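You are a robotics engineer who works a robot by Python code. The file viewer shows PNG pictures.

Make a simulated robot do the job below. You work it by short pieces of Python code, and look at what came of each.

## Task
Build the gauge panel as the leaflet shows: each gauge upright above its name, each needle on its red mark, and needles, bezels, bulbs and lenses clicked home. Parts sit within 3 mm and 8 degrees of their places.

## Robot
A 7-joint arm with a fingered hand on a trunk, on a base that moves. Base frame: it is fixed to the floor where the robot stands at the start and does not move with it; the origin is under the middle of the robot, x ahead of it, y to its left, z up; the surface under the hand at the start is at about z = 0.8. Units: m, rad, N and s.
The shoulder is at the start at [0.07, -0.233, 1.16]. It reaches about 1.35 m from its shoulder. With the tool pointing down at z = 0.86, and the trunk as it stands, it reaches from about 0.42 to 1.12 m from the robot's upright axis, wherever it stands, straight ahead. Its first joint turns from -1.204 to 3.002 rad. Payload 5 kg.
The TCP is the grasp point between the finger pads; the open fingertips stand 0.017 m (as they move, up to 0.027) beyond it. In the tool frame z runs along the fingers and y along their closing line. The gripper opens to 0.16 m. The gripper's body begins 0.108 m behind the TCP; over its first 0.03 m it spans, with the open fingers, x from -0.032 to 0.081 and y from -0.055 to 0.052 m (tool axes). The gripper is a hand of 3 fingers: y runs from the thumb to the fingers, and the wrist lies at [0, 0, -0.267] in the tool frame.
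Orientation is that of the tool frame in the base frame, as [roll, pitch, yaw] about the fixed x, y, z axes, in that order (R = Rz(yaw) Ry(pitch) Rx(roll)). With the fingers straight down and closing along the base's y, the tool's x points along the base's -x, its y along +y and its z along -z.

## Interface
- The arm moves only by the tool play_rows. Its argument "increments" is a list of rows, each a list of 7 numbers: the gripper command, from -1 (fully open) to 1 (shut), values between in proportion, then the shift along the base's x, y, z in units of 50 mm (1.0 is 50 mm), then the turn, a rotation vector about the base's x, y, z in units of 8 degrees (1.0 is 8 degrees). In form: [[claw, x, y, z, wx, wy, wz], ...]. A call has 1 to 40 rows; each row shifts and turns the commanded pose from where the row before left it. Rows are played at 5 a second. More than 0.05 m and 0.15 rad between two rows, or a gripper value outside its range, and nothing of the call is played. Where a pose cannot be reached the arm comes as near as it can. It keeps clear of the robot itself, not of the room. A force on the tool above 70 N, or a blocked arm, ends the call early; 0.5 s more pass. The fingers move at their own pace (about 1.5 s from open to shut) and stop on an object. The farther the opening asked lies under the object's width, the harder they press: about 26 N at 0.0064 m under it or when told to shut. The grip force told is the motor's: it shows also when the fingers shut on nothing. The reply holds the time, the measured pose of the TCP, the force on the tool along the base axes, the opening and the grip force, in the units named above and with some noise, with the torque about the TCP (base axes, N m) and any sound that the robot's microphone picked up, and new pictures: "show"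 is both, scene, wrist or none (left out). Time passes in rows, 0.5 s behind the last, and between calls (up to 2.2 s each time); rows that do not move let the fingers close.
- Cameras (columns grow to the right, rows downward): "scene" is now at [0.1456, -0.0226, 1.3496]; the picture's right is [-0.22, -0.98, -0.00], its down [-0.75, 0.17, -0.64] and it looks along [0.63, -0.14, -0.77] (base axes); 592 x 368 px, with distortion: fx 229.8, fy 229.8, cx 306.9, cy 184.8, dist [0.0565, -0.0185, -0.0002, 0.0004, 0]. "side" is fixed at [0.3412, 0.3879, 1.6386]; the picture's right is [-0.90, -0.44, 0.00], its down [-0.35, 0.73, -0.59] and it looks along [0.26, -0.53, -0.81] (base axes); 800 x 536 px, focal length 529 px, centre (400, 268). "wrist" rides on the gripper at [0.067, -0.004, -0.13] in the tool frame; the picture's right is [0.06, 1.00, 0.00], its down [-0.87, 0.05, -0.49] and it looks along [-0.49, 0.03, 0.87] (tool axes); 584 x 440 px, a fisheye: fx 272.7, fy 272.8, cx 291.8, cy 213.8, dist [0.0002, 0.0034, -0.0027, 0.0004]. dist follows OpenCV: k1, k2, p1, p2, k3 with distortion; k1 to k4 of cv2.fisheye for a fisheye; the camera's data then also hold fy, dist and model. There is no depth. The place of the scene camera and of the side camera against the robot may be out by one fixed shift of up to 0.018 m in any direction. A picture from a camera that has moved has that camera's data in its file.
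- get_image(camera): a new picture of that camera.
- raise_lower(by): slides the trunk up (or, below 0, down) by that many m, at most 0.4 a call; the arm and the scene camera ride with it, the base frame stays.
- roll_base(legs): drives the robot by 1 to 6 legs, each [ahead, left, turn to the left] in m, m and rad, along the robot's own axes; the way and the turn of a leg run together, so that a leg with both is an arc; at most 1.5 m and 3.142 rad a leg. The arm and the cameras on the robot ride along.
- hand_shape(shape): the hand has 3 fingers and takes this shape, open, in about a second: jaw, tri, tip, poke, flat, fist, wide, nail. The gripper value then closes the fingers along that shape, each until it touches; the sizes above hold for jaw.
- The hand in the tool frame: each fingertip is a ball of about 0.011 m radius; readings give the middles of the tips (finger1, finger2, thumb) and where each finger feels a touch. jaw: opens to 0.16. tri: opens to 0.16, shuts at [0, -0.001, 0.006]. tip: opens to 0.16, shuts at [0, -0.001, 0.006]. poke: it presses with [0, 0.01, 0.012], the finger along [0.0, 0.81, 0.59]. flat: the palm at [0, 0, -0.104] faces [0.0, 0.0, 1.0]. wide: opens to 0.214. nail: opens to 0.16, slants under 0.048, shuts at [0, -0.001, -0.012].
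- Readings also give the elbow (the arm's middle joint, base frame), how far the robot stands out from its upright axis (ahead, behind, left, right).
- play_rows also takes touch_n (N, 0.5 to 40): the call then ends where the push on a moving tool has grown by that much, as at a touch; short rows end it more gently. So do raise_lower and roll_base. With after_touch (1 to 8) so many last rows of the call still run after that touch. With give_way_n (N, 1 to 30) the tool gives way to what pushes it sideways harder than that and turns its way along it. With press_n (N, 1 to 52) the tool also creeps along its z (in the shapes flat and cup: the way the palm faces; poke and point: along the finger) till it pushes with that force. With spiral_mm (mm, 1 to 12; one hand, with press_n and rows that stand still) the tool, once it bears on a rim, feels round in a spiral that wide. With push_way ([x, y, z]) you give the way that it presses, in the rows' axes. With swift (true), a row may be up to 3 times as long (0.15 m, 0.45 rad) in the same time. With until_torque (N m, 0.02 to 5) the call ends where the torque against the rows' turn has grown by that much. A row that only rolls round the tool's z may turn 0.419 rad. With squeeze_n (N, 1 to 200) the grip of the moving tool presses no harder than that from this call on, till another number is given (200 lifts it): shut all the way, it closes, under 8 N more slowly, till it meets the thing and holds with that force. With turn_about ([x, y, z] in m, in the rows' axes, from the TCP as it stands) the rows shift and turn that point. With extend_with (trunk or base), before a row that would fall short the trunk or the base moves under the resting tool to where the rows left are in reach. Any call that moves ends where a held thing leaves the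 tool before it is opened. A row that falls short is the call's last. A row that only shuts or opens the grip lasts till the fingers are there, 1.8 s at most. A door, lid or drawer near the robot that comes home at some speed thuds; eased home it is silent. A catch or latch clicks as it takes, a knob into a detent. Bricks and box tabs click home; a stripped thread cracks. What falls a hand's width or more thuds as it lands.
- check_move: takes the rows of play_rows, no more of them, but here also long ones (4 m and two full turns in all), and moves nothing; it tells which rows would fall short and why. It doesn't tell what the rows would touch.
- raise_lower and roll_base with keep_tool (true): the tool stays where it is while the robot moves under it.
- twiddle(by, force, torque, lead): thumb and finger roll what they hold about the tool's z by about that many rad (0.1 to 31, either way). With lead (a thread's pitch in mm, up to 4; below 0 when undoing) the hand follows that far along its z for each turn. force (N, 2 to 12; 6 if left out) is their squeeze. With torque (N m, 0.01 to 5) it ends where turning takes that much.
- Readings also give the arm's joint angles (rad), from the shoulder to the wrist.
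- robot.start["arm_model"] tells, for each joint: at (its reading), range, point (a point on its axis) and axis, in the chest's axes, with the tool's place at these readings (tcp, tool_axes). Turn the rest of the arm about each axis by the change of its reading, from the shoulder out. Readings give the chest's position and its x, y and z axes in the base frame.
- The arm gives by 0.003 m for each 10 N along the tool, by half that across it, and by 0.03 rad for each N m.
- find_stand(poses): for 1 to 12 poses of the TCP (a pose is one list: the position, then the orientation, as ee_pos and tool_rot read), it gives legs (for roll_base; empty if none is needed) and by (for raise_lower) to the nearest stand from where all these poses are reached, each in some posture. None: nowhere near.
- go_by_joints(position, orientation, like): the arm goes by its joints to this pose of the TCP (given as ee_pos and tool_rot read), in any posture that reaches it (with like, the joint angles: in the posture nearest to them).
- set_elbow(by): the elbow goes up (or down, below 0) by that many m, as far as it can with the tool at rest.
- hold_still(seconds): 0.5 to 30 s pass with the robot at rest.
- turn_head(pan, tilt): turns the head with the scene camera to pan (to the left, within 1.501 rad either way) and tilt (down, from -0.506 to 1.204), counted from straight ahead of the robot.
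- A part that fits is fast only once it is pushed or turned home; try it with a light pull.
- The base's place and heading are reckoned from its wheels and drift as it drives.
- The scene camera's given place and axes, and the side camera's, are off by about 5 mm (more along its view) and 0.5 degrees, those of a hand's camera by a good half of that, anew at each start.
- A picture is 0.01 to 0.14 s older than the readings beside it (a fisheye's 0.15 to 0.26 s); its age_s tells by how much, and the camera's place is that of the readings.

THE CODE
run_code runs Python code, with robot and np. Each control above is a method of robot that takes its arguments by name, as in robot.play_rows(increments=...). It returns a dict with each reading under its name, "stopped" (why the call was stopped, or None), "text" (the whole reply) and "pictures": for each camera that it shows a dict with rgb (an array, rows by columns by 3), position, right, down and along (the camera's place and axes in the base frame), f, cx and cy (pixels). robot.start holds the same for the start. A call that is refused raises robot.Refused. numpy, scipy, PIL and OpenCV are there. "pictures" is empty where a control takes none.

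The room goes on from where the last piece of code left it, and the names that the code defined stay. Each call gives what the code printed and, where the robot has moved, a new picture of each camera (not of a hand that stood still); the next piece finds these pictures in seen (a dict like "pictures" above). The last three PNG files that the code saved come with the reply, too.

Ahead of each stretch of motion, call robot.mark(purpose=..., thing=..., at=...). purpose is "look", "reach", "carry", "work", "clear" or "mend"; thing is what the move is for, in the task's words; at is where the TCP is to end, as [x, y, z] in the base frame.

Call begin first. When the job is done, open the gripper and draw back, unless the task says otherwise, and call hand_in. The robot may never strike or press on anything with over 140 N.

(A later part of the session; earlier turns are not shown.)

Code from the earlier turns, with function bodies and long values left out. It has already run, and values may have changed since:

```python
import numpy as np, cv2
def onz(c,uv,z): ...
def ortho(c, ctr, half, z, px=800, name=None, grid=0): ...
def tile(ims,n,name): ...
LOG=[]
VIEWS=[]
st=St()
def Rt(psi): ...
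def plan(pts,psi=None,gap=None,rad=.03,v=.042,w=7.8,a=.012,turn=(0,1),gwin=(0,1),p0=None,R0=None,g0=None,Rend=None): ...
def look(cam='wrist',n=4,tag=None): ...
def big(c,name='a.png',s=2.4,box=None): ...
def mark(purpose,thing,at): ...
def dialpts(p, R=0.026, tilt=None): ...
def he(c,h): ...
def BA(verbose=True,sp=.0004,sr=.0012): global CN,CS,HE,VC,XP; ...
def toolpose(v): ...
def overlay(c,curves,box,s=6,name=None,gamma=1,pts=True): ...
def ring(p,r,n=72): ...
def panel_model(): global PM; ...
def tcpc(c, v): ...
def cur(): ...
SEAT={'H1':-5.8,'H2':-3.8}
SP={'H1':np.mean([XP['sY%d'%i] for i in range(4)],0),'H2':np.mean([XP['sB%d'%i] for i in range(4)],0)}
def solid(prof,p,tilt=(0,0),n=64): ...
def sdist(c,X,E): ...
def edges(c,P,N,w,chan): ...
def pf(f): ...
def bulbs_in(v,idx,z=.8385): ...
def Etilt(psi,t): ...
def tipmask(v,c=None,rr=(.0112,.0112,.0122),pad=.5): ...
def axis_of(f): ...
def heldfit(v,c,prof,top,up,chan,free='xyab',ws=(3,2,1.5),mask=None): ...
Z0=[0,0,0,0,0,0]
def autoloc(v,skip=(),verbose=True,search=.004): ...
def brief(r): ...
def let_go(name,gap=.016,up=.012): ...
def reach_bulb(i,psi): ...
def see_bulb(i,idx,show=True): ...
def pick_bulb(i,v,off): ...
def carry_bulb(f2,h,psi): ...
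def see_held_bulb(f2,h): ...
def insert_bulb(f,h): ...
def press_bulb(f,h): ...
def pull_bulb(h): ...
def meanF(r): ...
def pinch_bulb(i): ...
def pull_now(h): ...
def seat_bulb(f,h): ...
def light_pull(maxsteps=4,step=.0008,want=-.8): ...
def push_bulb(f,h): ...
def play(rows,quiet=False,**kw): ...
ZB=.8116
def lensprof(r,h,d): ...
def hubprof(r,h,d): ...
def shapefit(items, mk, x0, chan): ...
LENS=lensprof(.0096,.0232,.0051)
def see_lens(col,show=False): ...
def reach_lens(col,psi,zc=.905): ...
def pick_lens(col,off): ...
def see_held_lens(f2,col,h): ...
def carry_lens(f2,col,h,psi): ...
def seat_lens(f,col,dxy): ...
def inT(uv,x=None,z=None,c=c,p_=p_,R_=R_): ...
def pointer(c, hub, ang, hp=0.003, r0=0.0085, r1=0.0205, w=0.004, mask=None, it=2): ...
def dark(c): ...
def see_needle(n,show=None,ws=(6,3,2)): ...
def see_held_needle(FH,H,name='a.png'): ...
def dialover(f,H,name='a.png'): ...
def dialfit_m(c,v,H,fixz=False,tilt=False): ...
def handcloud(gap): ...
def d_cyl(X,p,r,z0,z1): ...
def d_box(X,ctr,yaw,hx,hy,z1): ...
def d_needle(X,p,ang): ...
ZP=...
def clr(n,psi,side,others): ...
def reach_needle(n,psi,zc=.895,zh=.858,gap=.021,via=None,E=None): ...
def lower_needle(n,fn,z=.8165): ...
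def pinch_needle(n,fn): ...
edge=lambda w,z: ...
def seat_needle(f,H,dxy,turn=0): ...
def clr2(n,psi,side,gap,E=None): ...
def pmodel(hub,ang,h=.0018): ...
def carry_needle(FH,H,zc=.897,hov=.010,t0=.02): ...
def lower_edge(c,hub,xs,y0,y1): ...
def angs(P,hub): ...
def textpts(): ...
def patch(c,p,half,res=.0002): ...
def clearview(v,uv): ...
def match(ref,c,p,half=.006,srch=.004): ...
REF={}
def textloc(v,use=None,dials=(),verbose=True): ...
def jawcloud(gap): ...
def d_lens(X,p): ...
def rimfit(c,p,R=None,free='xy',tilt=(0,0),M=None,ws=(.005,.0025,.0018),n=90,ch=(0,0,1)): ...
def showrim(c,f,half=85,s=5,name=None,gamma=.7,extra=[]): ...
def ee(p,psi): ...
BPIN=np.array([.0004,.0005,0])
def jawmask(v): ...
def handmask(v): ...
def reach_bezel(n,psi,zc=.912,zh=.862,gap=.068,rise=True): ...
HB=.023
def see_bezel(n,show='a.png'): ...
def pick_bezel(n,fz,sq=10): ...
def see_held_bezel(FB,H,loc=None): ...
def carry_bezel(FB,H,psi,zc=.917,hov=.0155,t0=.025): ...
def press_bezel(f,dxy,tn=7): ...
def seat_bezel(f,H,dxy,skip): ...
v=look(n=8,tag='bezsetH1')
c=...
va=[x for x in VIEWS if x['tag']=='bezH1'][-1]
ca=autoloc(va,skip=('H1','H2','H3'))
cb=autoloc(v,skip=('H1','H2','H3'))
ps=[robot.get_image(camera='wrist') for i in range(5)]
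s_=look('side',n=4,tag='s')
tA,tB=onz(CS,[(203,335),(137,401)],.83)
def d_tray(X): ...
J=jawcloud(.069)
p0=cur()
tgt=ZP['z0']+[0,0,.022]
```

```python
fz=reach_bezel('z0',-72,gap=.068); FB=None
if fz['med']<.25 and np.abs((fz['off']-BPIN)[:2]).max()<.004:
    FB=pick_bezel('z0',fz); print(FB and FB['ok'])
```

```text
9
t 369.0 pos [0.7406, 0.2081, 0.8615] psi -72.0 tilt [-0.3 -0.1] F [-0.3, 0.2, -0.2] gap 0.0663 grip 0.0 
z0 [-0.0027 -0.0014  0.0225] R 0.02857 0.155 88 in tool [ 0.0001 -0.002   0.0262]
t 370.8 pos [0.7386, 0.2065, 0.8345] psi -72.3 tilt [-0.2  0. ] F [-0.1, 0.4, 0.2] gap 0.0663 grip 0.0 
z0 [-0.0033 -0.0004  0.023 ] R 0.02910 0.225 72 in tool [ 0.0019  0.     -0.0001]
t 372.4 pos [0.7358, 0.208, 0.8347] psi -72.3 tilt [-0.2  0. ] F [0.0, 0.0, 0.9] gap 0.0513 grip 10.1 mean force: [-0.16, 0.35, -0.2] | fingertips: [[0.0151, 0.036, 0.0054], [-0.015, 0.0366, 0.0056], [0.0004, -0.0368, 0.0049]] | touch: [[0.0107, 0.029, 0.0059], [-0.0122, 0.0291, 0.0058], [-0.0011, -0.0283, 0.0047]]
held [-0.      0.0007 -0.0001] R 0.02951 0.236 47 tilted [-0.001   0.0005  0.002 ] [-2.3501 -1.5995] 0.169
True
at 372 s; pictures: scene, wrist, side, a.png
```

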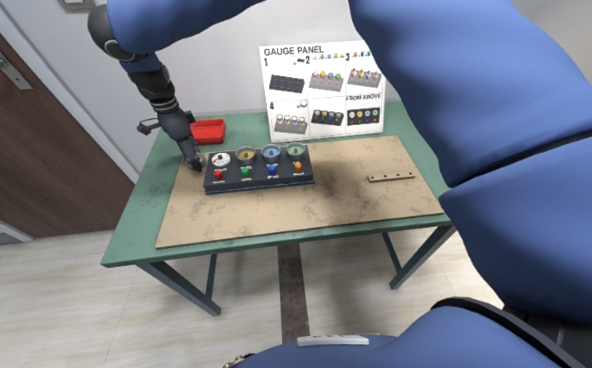

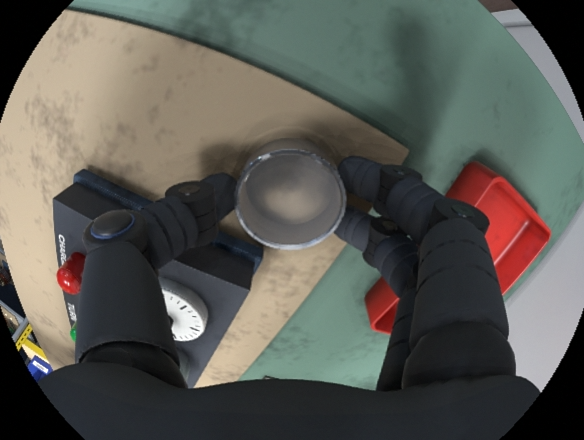

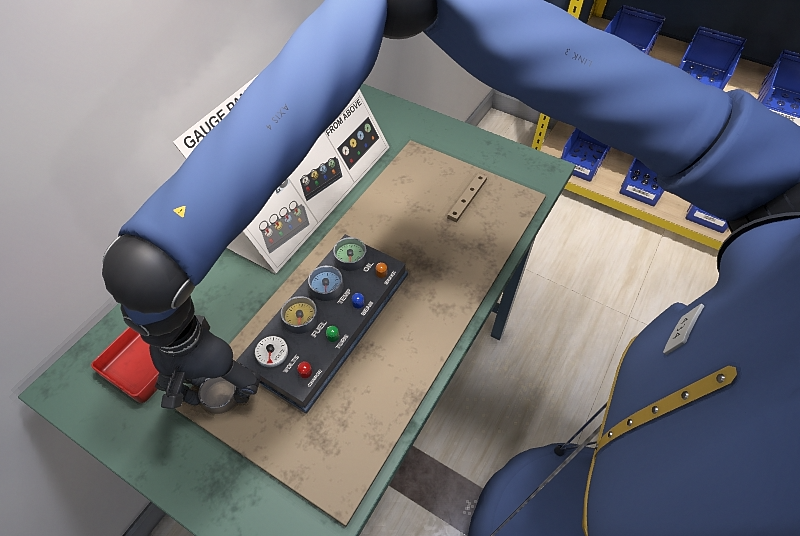

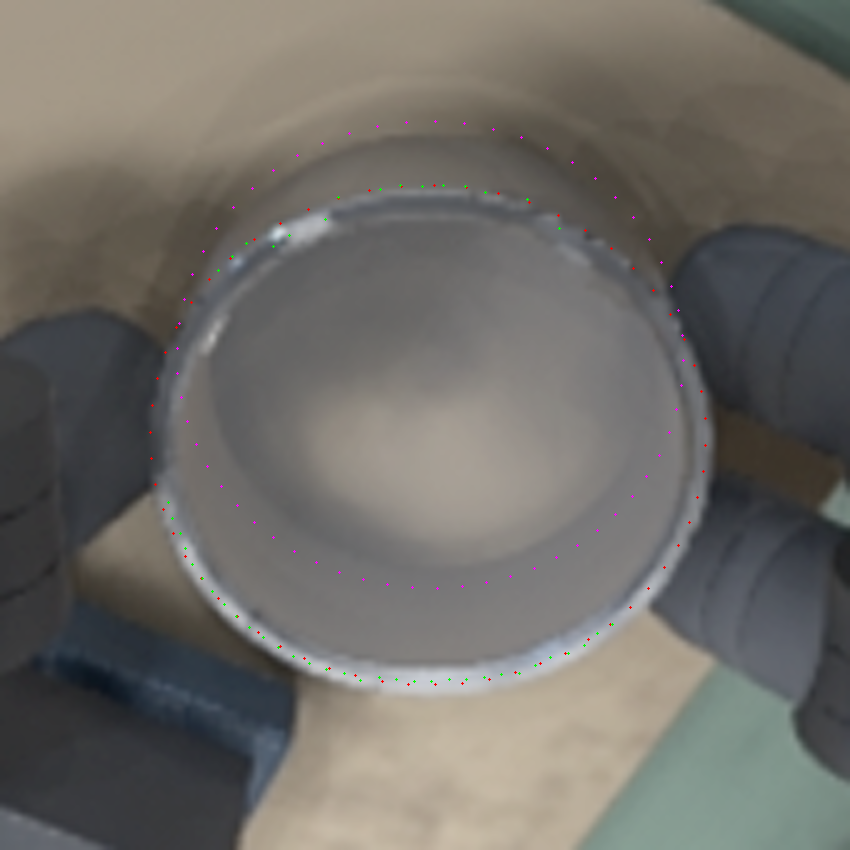

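```python
FB['R']=.0285; FB['off']=np.array([-.0005,.001,-.0002])
r=carry_bezel(FB,'H0',-64,t0=.05,hov=.015)
if not r['stopped']:
    f=see_held_bezel(FB,'H0',loc=lambda v:textloc(v,use=[k for k in REF if k[1] in '01'],dials=()))
```

```text
9
t 374.7 pos [0.6895, 0.1202, 0.8904] psi -64.0 tilt [-0.1 -0.1] F [-0.6, 0.0, -0.1] gap 0.0513 grip 10.2 fingertips: [[0.0151, 0.036, 0.0054], [-0.0153, 0.0367, 0.0066], [0.0004, -0.0368, 0.0049]] | touch: [[0.0109, 0.0289, 0.0065], [-0.0119, 0.0292, 0.006], [-0.001, -0.0276, 0.0052]]
textloc ['L1+1', 'N0+1', 'L0+1', 'N0-1'] [ 1.5  0.  -0.   3.  -2.2 -2.6] px [0.19 0.45 0.47 0.25] sd mm [0.19 0.32 0.64]
rim in tool [-0.0011  0.0004 -0.0002] 0.245 50 | free [-0.0003  0.001  -0.0011] [-1.1  3.3] 0.148
foot-gauge [ 0.0021 -0.0004  0.0156] free [0.001  0.0002 0.0165] gauge-hole [0.0002 0.0006] tcp-reading [ 0.0022 -0.0001 -0.    ]
at 375 s; pictures: scene, wrist, side, a.png
```

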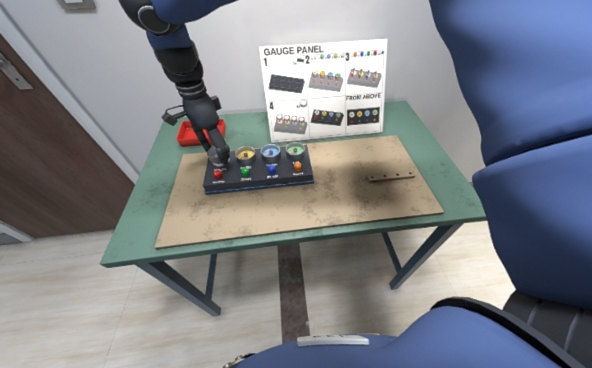

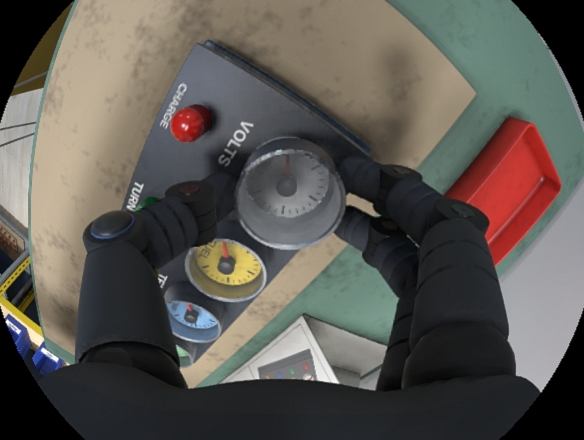

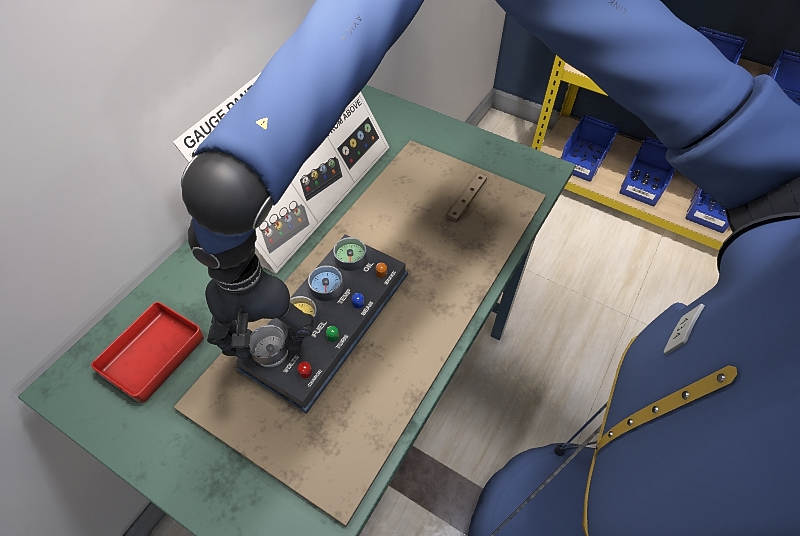

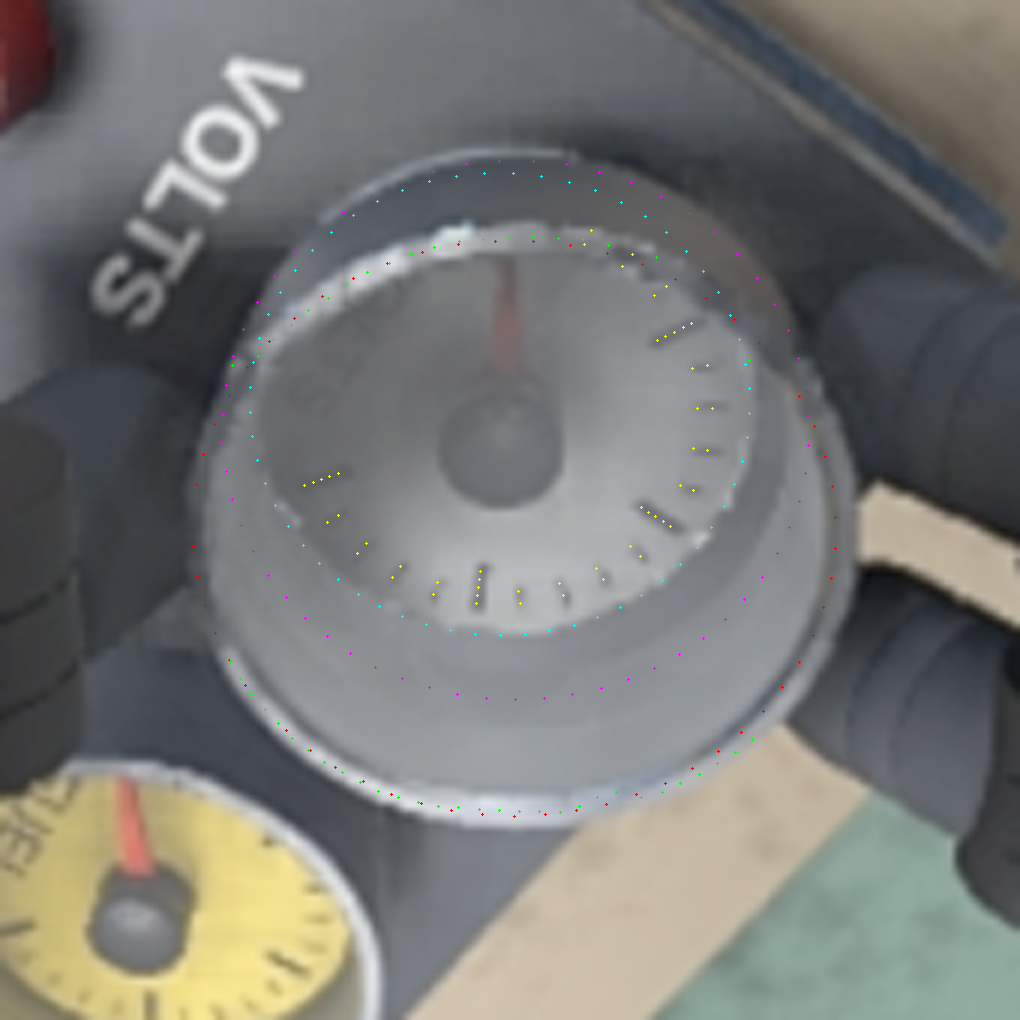

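```python
FB['off']=np.array([-.0007,.001,-.0002])
mark('work','bezel',cur()+[-.0023,0,-.015])
r=play([[1,-.0023*k/.05,-.0001*k/.05,-.0022*k/.05,0,0,0] for k in (.6,.4)]+[[1,*Z0]],touch_n=3)
locH0=lambda v:textloc(v,use=[k for k in REF if k[1] in '01'],dials=())
f=see_held_bezel(FB,'H0',loc=locH0)
p,R=tcpc(f['c'],f['v']); print('by grip offset',p+R@FB['off']-[0,0,HB]-[*SP['H0'][:2],PM['z']])
```

```text
t 375.4 pos [0.6876, 0.1196, 0.8875] psi -64.0 tilt [-0.1 -0.1] F [-0.4, 0.6, -0.1] gap 0.0513 grip 9.8 fingertips: [[0.0151, 0.036, 0.0054], [-0.0153, 0.0367, 0.0066], [0.0004, -0.0368, 0.0049]] | touch: [[0.0111, 0.0291, 0.0061], [-0.0131, 0.0294, 0.0065], [-0.0002, -0.0288, 0.0053]]
textloc ['L1+1', 'N0+1', 'L0+1', 'N0-1'] [ 0.8 -0.9  0.8  1.7 -1.8 -4.7] px [0.23 0.44 0.54 0.26] sd mm [0.17 0.34 0.62]
rim in tool [-0.0011  0.0004 -0.0002] 0.356 51 | free [-0.0004  0.0011 -0.0008] [-1.7  3.3] 0.112
foot-gauge [-0.0002 -0.0005  0.0134] free [-0.0011 -0.0002  0.014 ] gauge-hole [0.0002 0.0006] tcp-reading [ 0.0015 -0.0005  0.0007]
by grip offset [0.0002 0.0002 0.0134]
at 375 s; pictures: scene, wrist, side, a.png
```

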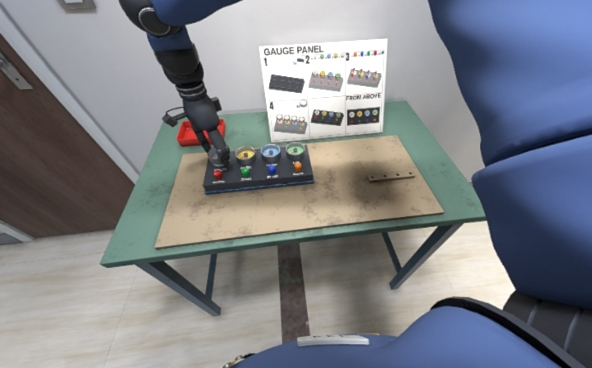

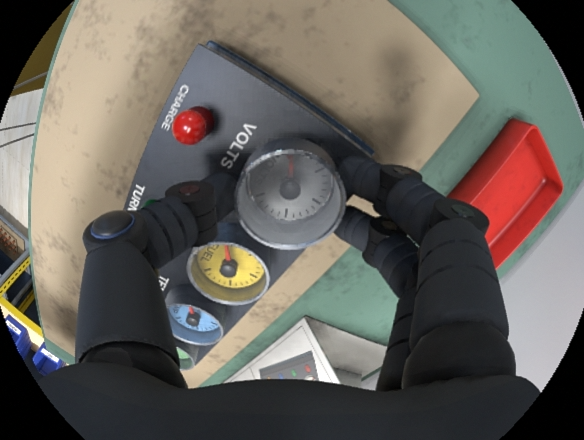

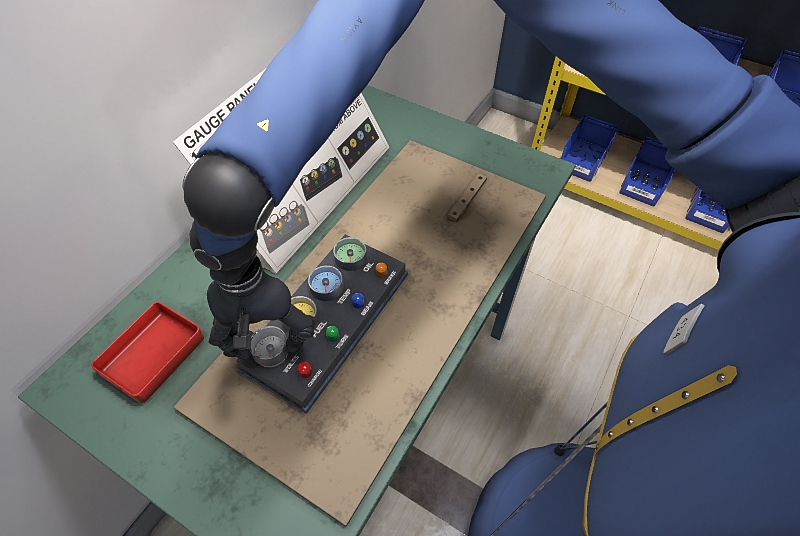

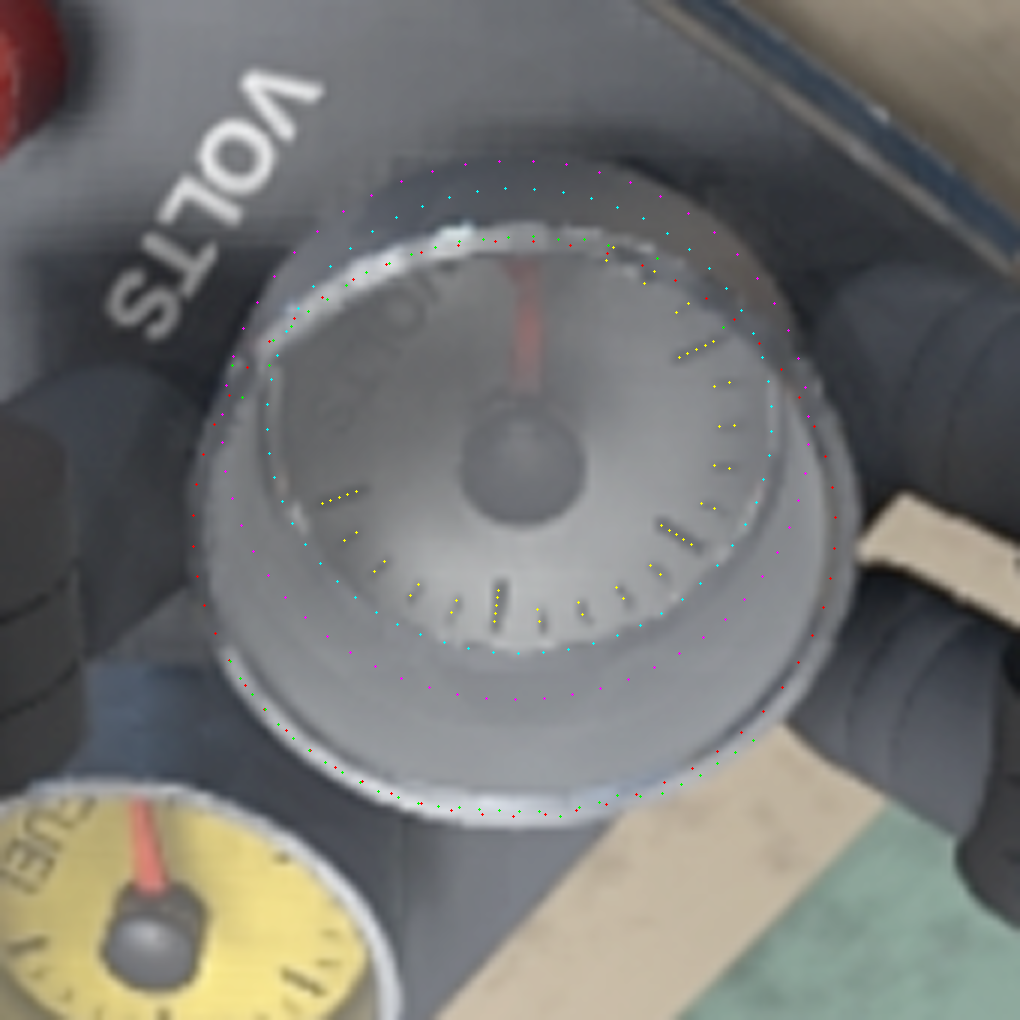

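```python
f['d'][2]=.013
r=press_bezel(f,(0,0))
if 'snap' in r['text'] and 'pop' not in r['text']:
    ok=light_pull(maxsteps=3,want=-.7); print('holds',ok)
    if ok: let_go('bezel',gap=.067,up=.014)
v=look(n=6,tag='bezsetH0'); c=locH0(v)
for H in ('H0','H1'):
    fs=rimfit(c,PM[H]+[0,0,HB+.002],R=.0285,free='xyz',M=handmask(v)); print(H,fs['p']-PM[H],fs['med'],fs['n'])
ex=[(dialpts(np.array([*SP[H],SEAT[H]]),.0259)[0],(255,255,0)) for H in ('H0','H1')]+[(ring(PM[H]+[0,0,.0248],.0285,60),(255,0,0)) for H in ('H0','H1','H2')]
overlay(c,ex,(150,80,380,350),4.5,'a.png',.7)
```

```text
t 377.4 pos [0.6872, 0.1197, 0.874] psi -64.0 tilt [-0.1 -0.1] F [-2.0, -0.9, 4.2] gap 0.0513 grip 10.0 mean force: [-2.12, -1.34, 3.76] | fingertips: [[0.0156, 0.035, 0.0068], [-0.0146, 0.0364, 0.006], [-0.0004, -0.038, 0.0043]] | touch: [[0.0114, 0.028, 0.0065], [-0.0123, 0.0282, 0.0059], [-0.0013, -0.0286, 0.0041]] | heard: snap
pull 0 [-1.62 -1.39  3.25] 0.874 9.7 []
pull 1 [-1.49 -1.24  1.03] 0.8743 9.8 []
pull 2 [-1.25 -1.38 -1.96] 0.8758 10.4 []
holds True
textloc ['L1+1', 'N0+1', 'L0+1', 'N0-1'] [ 1.4  0.6 -1.3  5.7 -2.5 -2.3] px [0.17 0.46 0.43 0.2 ] sd mm [0.2  0.32 0.7 ]
H0 [-0.0003  0.0013  0.0269] 0.177 75
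H1 [-0.0002  0.0006  0.0252] 0.18 83
at 382 s; pictures: scene, wrist, side, a.png
```

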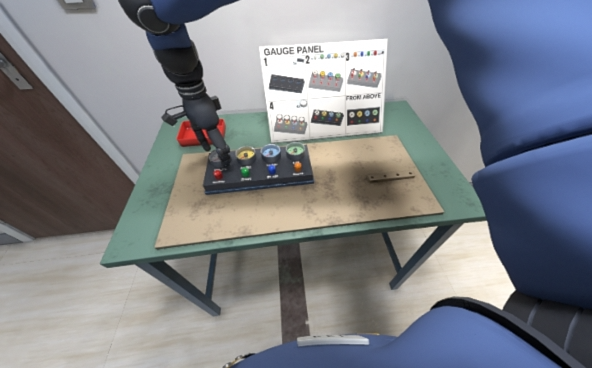

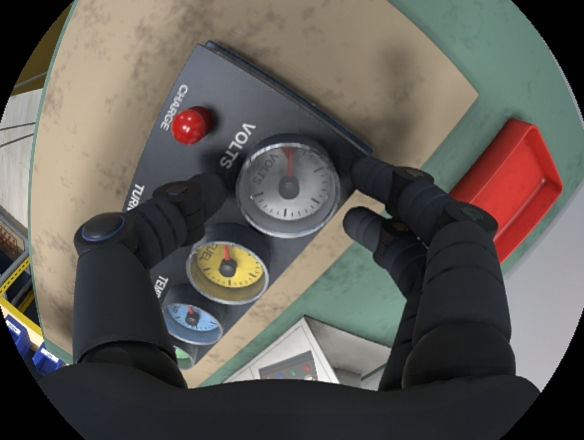

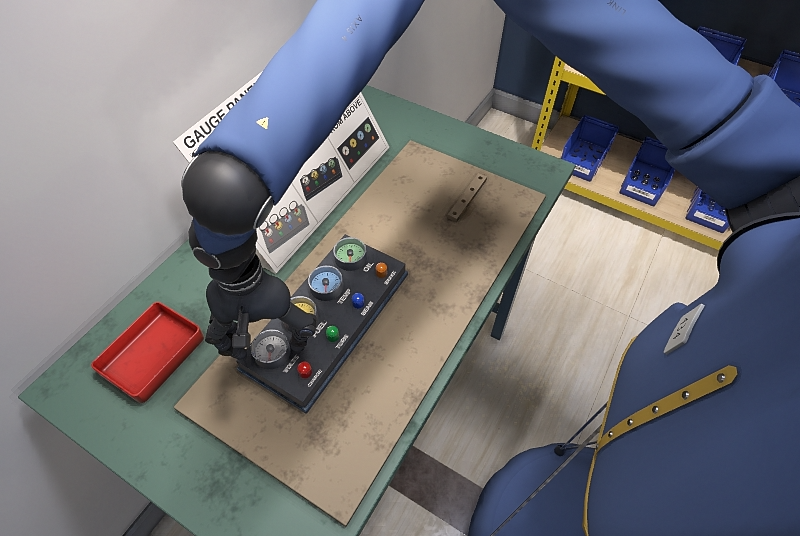

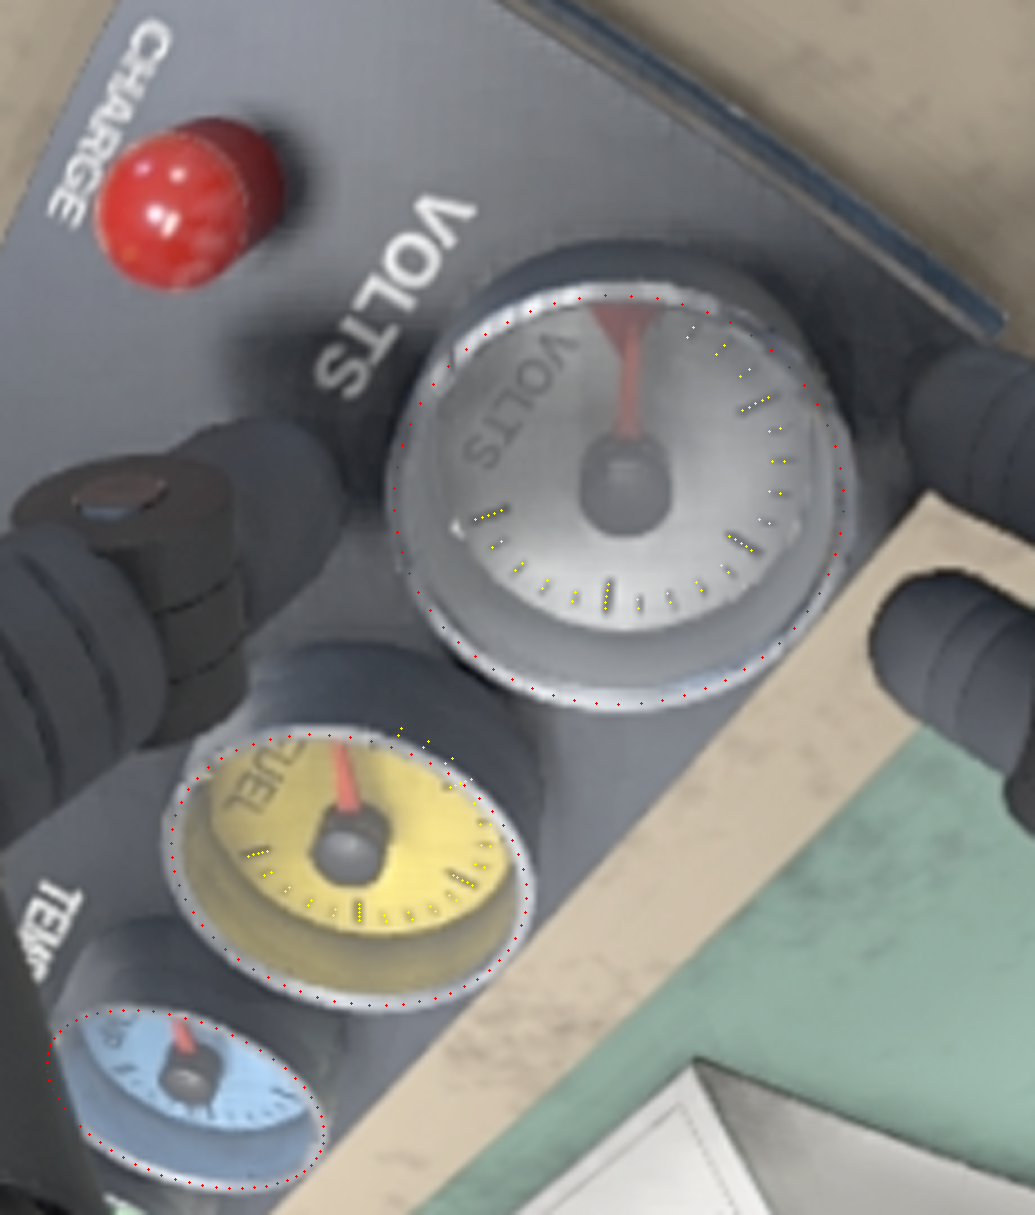

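```python
p0=cur(); tgt=np.array([.54,-.21,.985])
rows=plan([[p0[0]-.002,p0[1]-.002,.955],tgt],psi=-10,gap=.16,rad=.03,p0=p0,turn=(.15,1),gwin=(.15,.9))+[[-1,*Z0]]*2
mark('clear','gauge panel',tgt); r=play(rows)
s_=look('side',n=8,tag='final'); cS=dict(CS,rgb=s_['rgb'])
ex=[(ring(PM[H]+[0,0,.0248],.0285,24),(255,0,0)) for H in SP]+[(solid(LENS,PM[h],n=10),(0,255,255)) for h in ('h0','h1','h2','h3')]
overlay(cS,ex,(225,225,420,420),6,'a.png',.8)
big(s_,'b.png',6,(225,225,420,420))
w=look(n=6,tag='finalw'); ortho(he(w,HE),(.655,.008),(.085,.175),.862,px=1400,name='c.png')
```

```text
t 385.3 pos [0.5392, -0.2107, 0.9848] psi -9.9 tilt [0.2 0.1] F [0.5, 0.3, -0.7] gap 0.1594 grip 0.1 mean force: [-0.35, -0.12, 0.04]
at 385 s; pictures: scene, wrist, side, a.png, b.png, c.png
```

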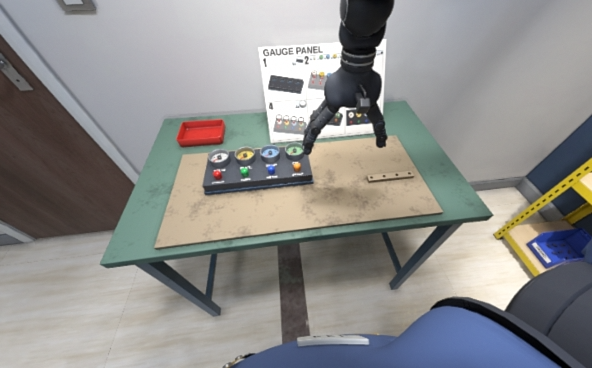

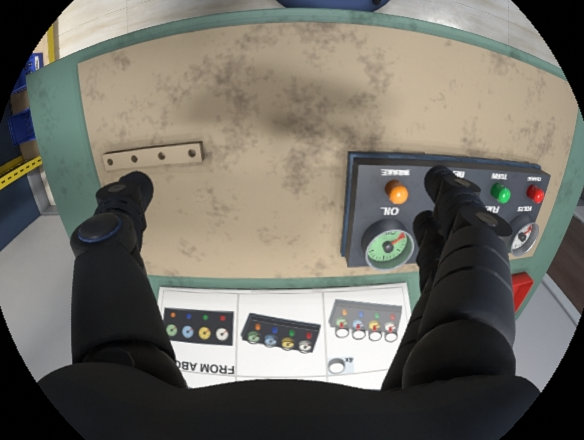

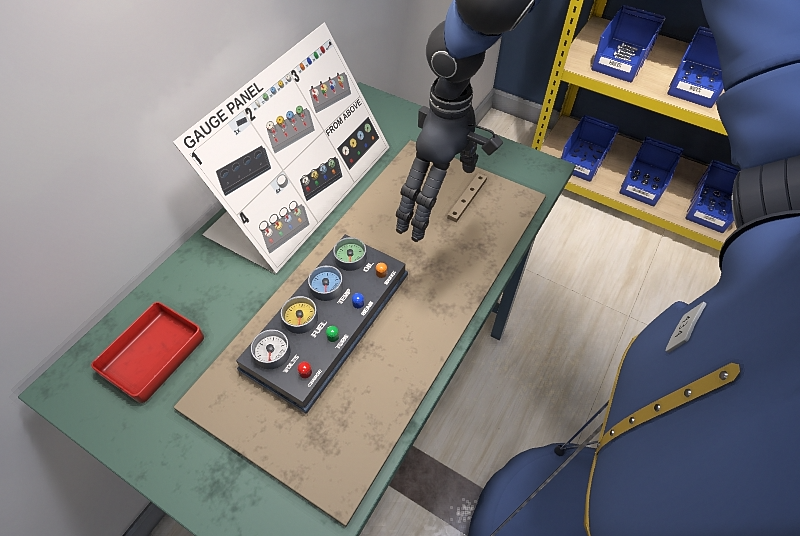

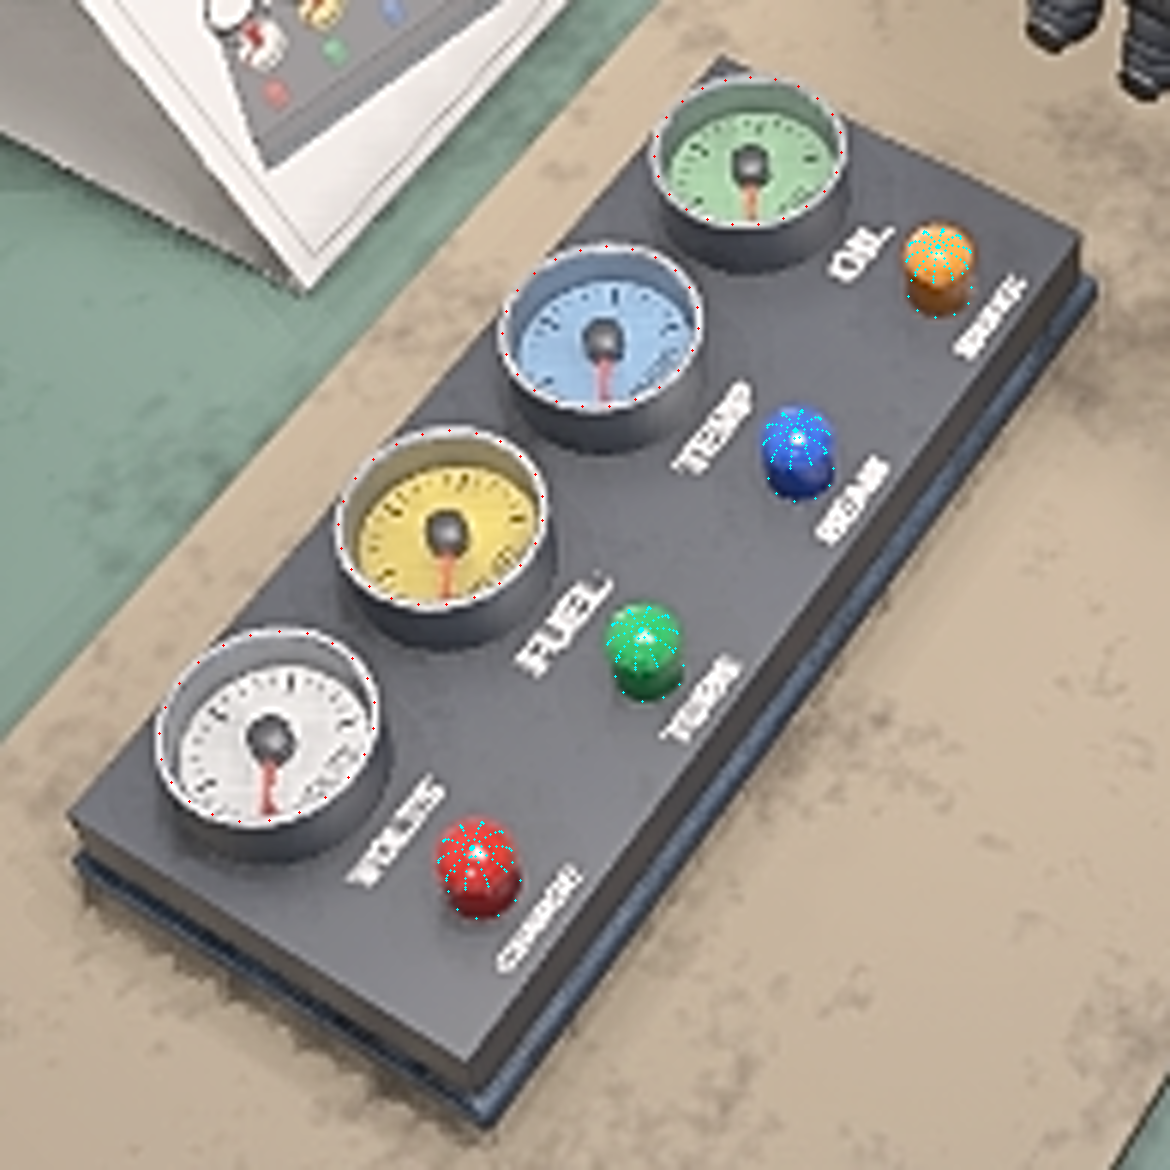

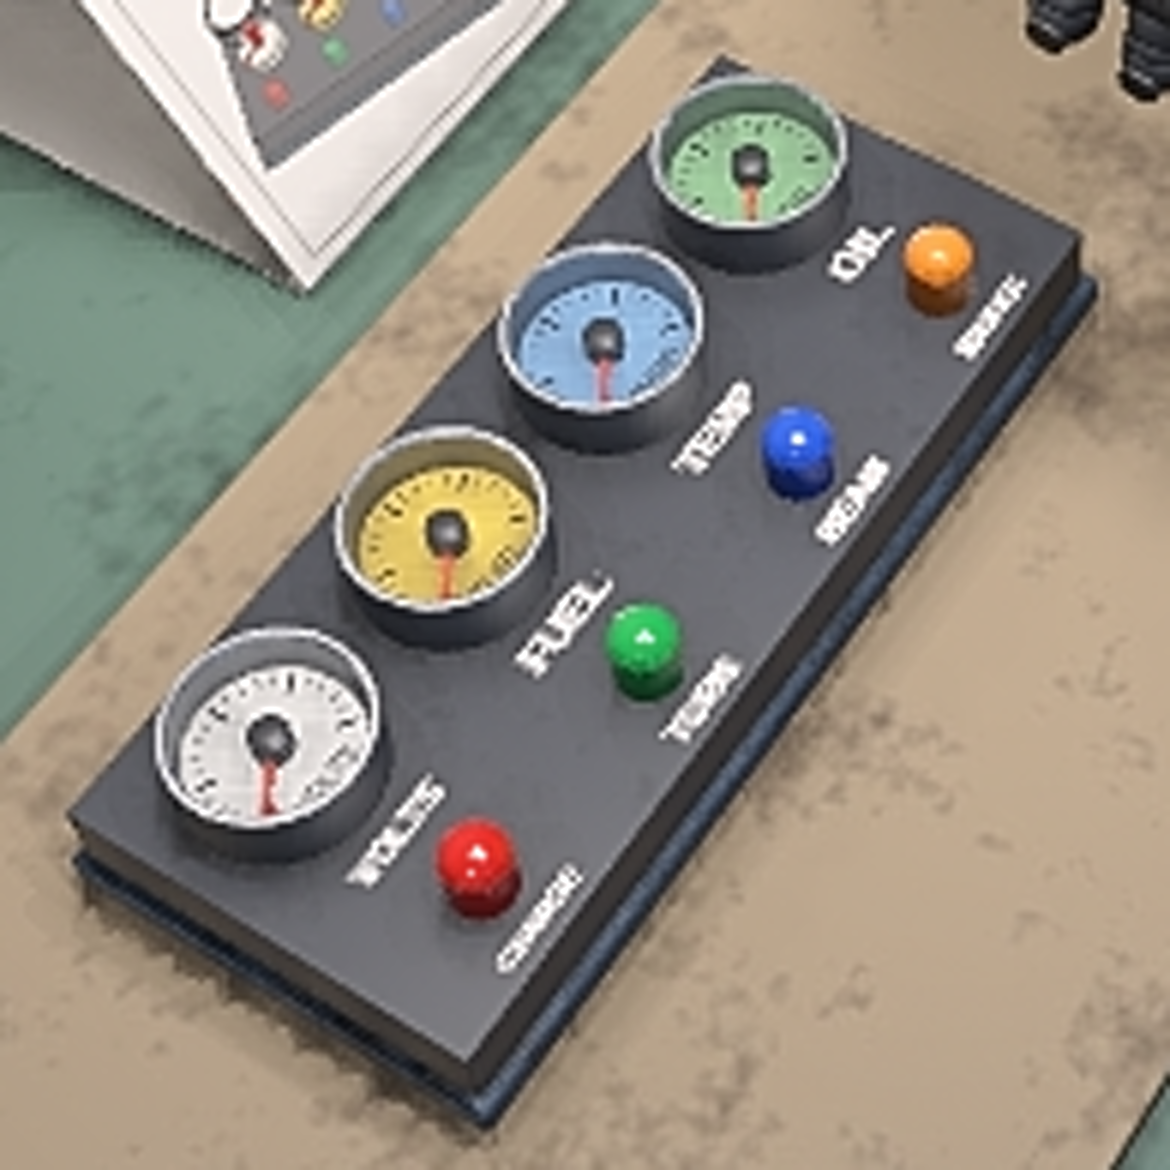

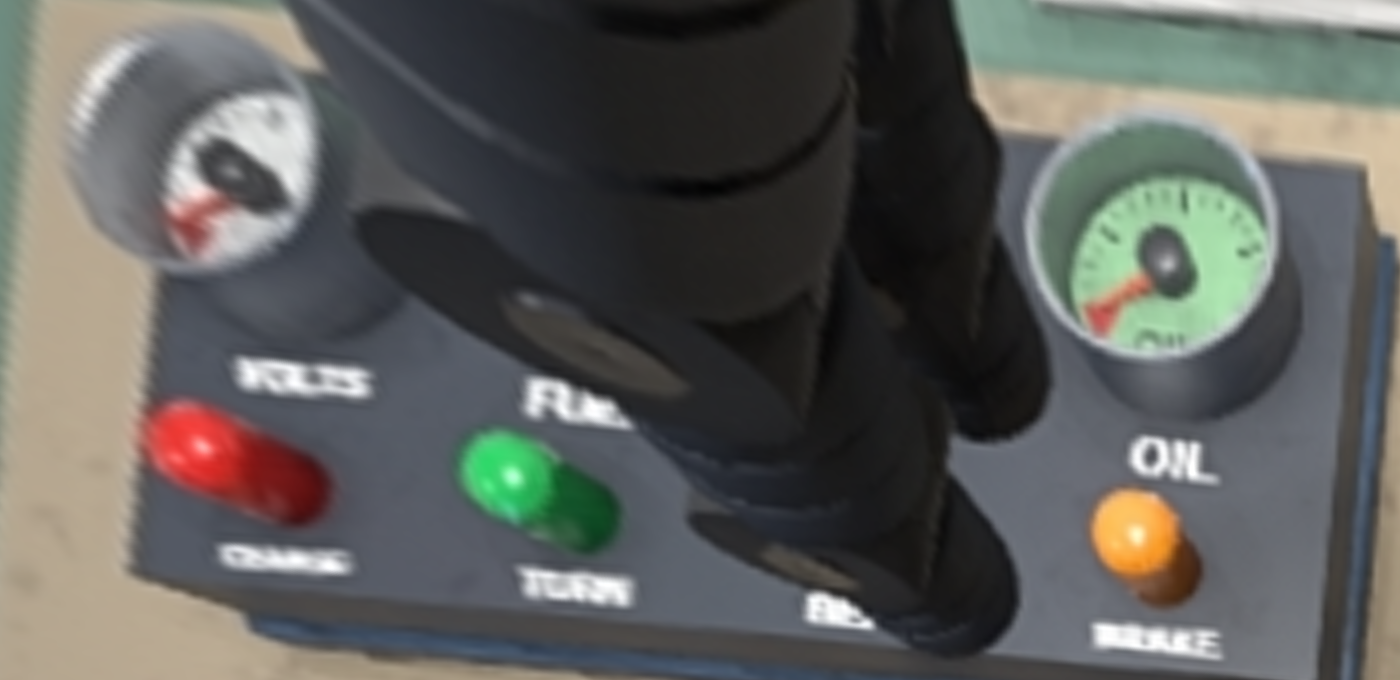

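```python
for rows,kw,r in LOG:
    h=[l for l in r['text'].split('\n') if l.startswith('heard')]
    if h: print(r.get('time'),h,r['ee_pos'])
print('largest end force',max(np.linalg.norm(r['wrist_force']) for _,_,r in LOG))
print([(r.get('time'),r['stopped'][:70]) for _,_,r in LOG if r['stopped'] and 'changed by as much' not in r['stopped']])
```

```text
90.7 ['heard: snap'] [0.6271, 0.1294, 0.8819]
110.1 ['heard: snap'] [0.6221, 0.0503, 0.8732]
136.6 ['heard: snap'] [0.6135, -0.0223, 0.8815]
139.5 ['heard: pop'] [0.6135, -0.0214, 0.8852]
147.1 ['heard: snap'] [0.615, -0.0243, 0.8727]
162.9 ['heard: snap'] [0.6072, -0.1005, 0.875]
180.5 ['heard: snap'] [0.6105, -0.0276, 0.8736]
196.6 ['heard: snap'] [0.6174, 0.0504, 0.8751]
212.3 ['heard: snap'] [0.6239, 0.1247, 0.8745]
227.8 ['heard: snap'] [0.6043, -0.1024, 0.8747]
251.9 ['heard: snap'] [0.6931, 0.1125, 0.8646]
271.0 ['heard: snap'] [0.6837, 0.0342, 0.8638]
294.9 ['heard: snap'] [0.6762, -0.0399, 0.8638]
314.7 ['heard: snap'] [0.6598, -0.1078, 0.8643]
331.7 ['heard: snap'] [0.6666, -0.1094, 0.8743]
348.9 ['heard: snap'] [0.6751, -0.0326, 0.8728]
364.1 ['heard: snap'] [0.6805, 0.0425, 0.8763]
377.4 ['heard: snap'] [0.6872, 0.1197, 0.874]
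largest end force 11.715801295686095
[]
at 385 s; pictures: none, as the robot has not moved
```

Request:
hand_in()

```text
Handed in.
```

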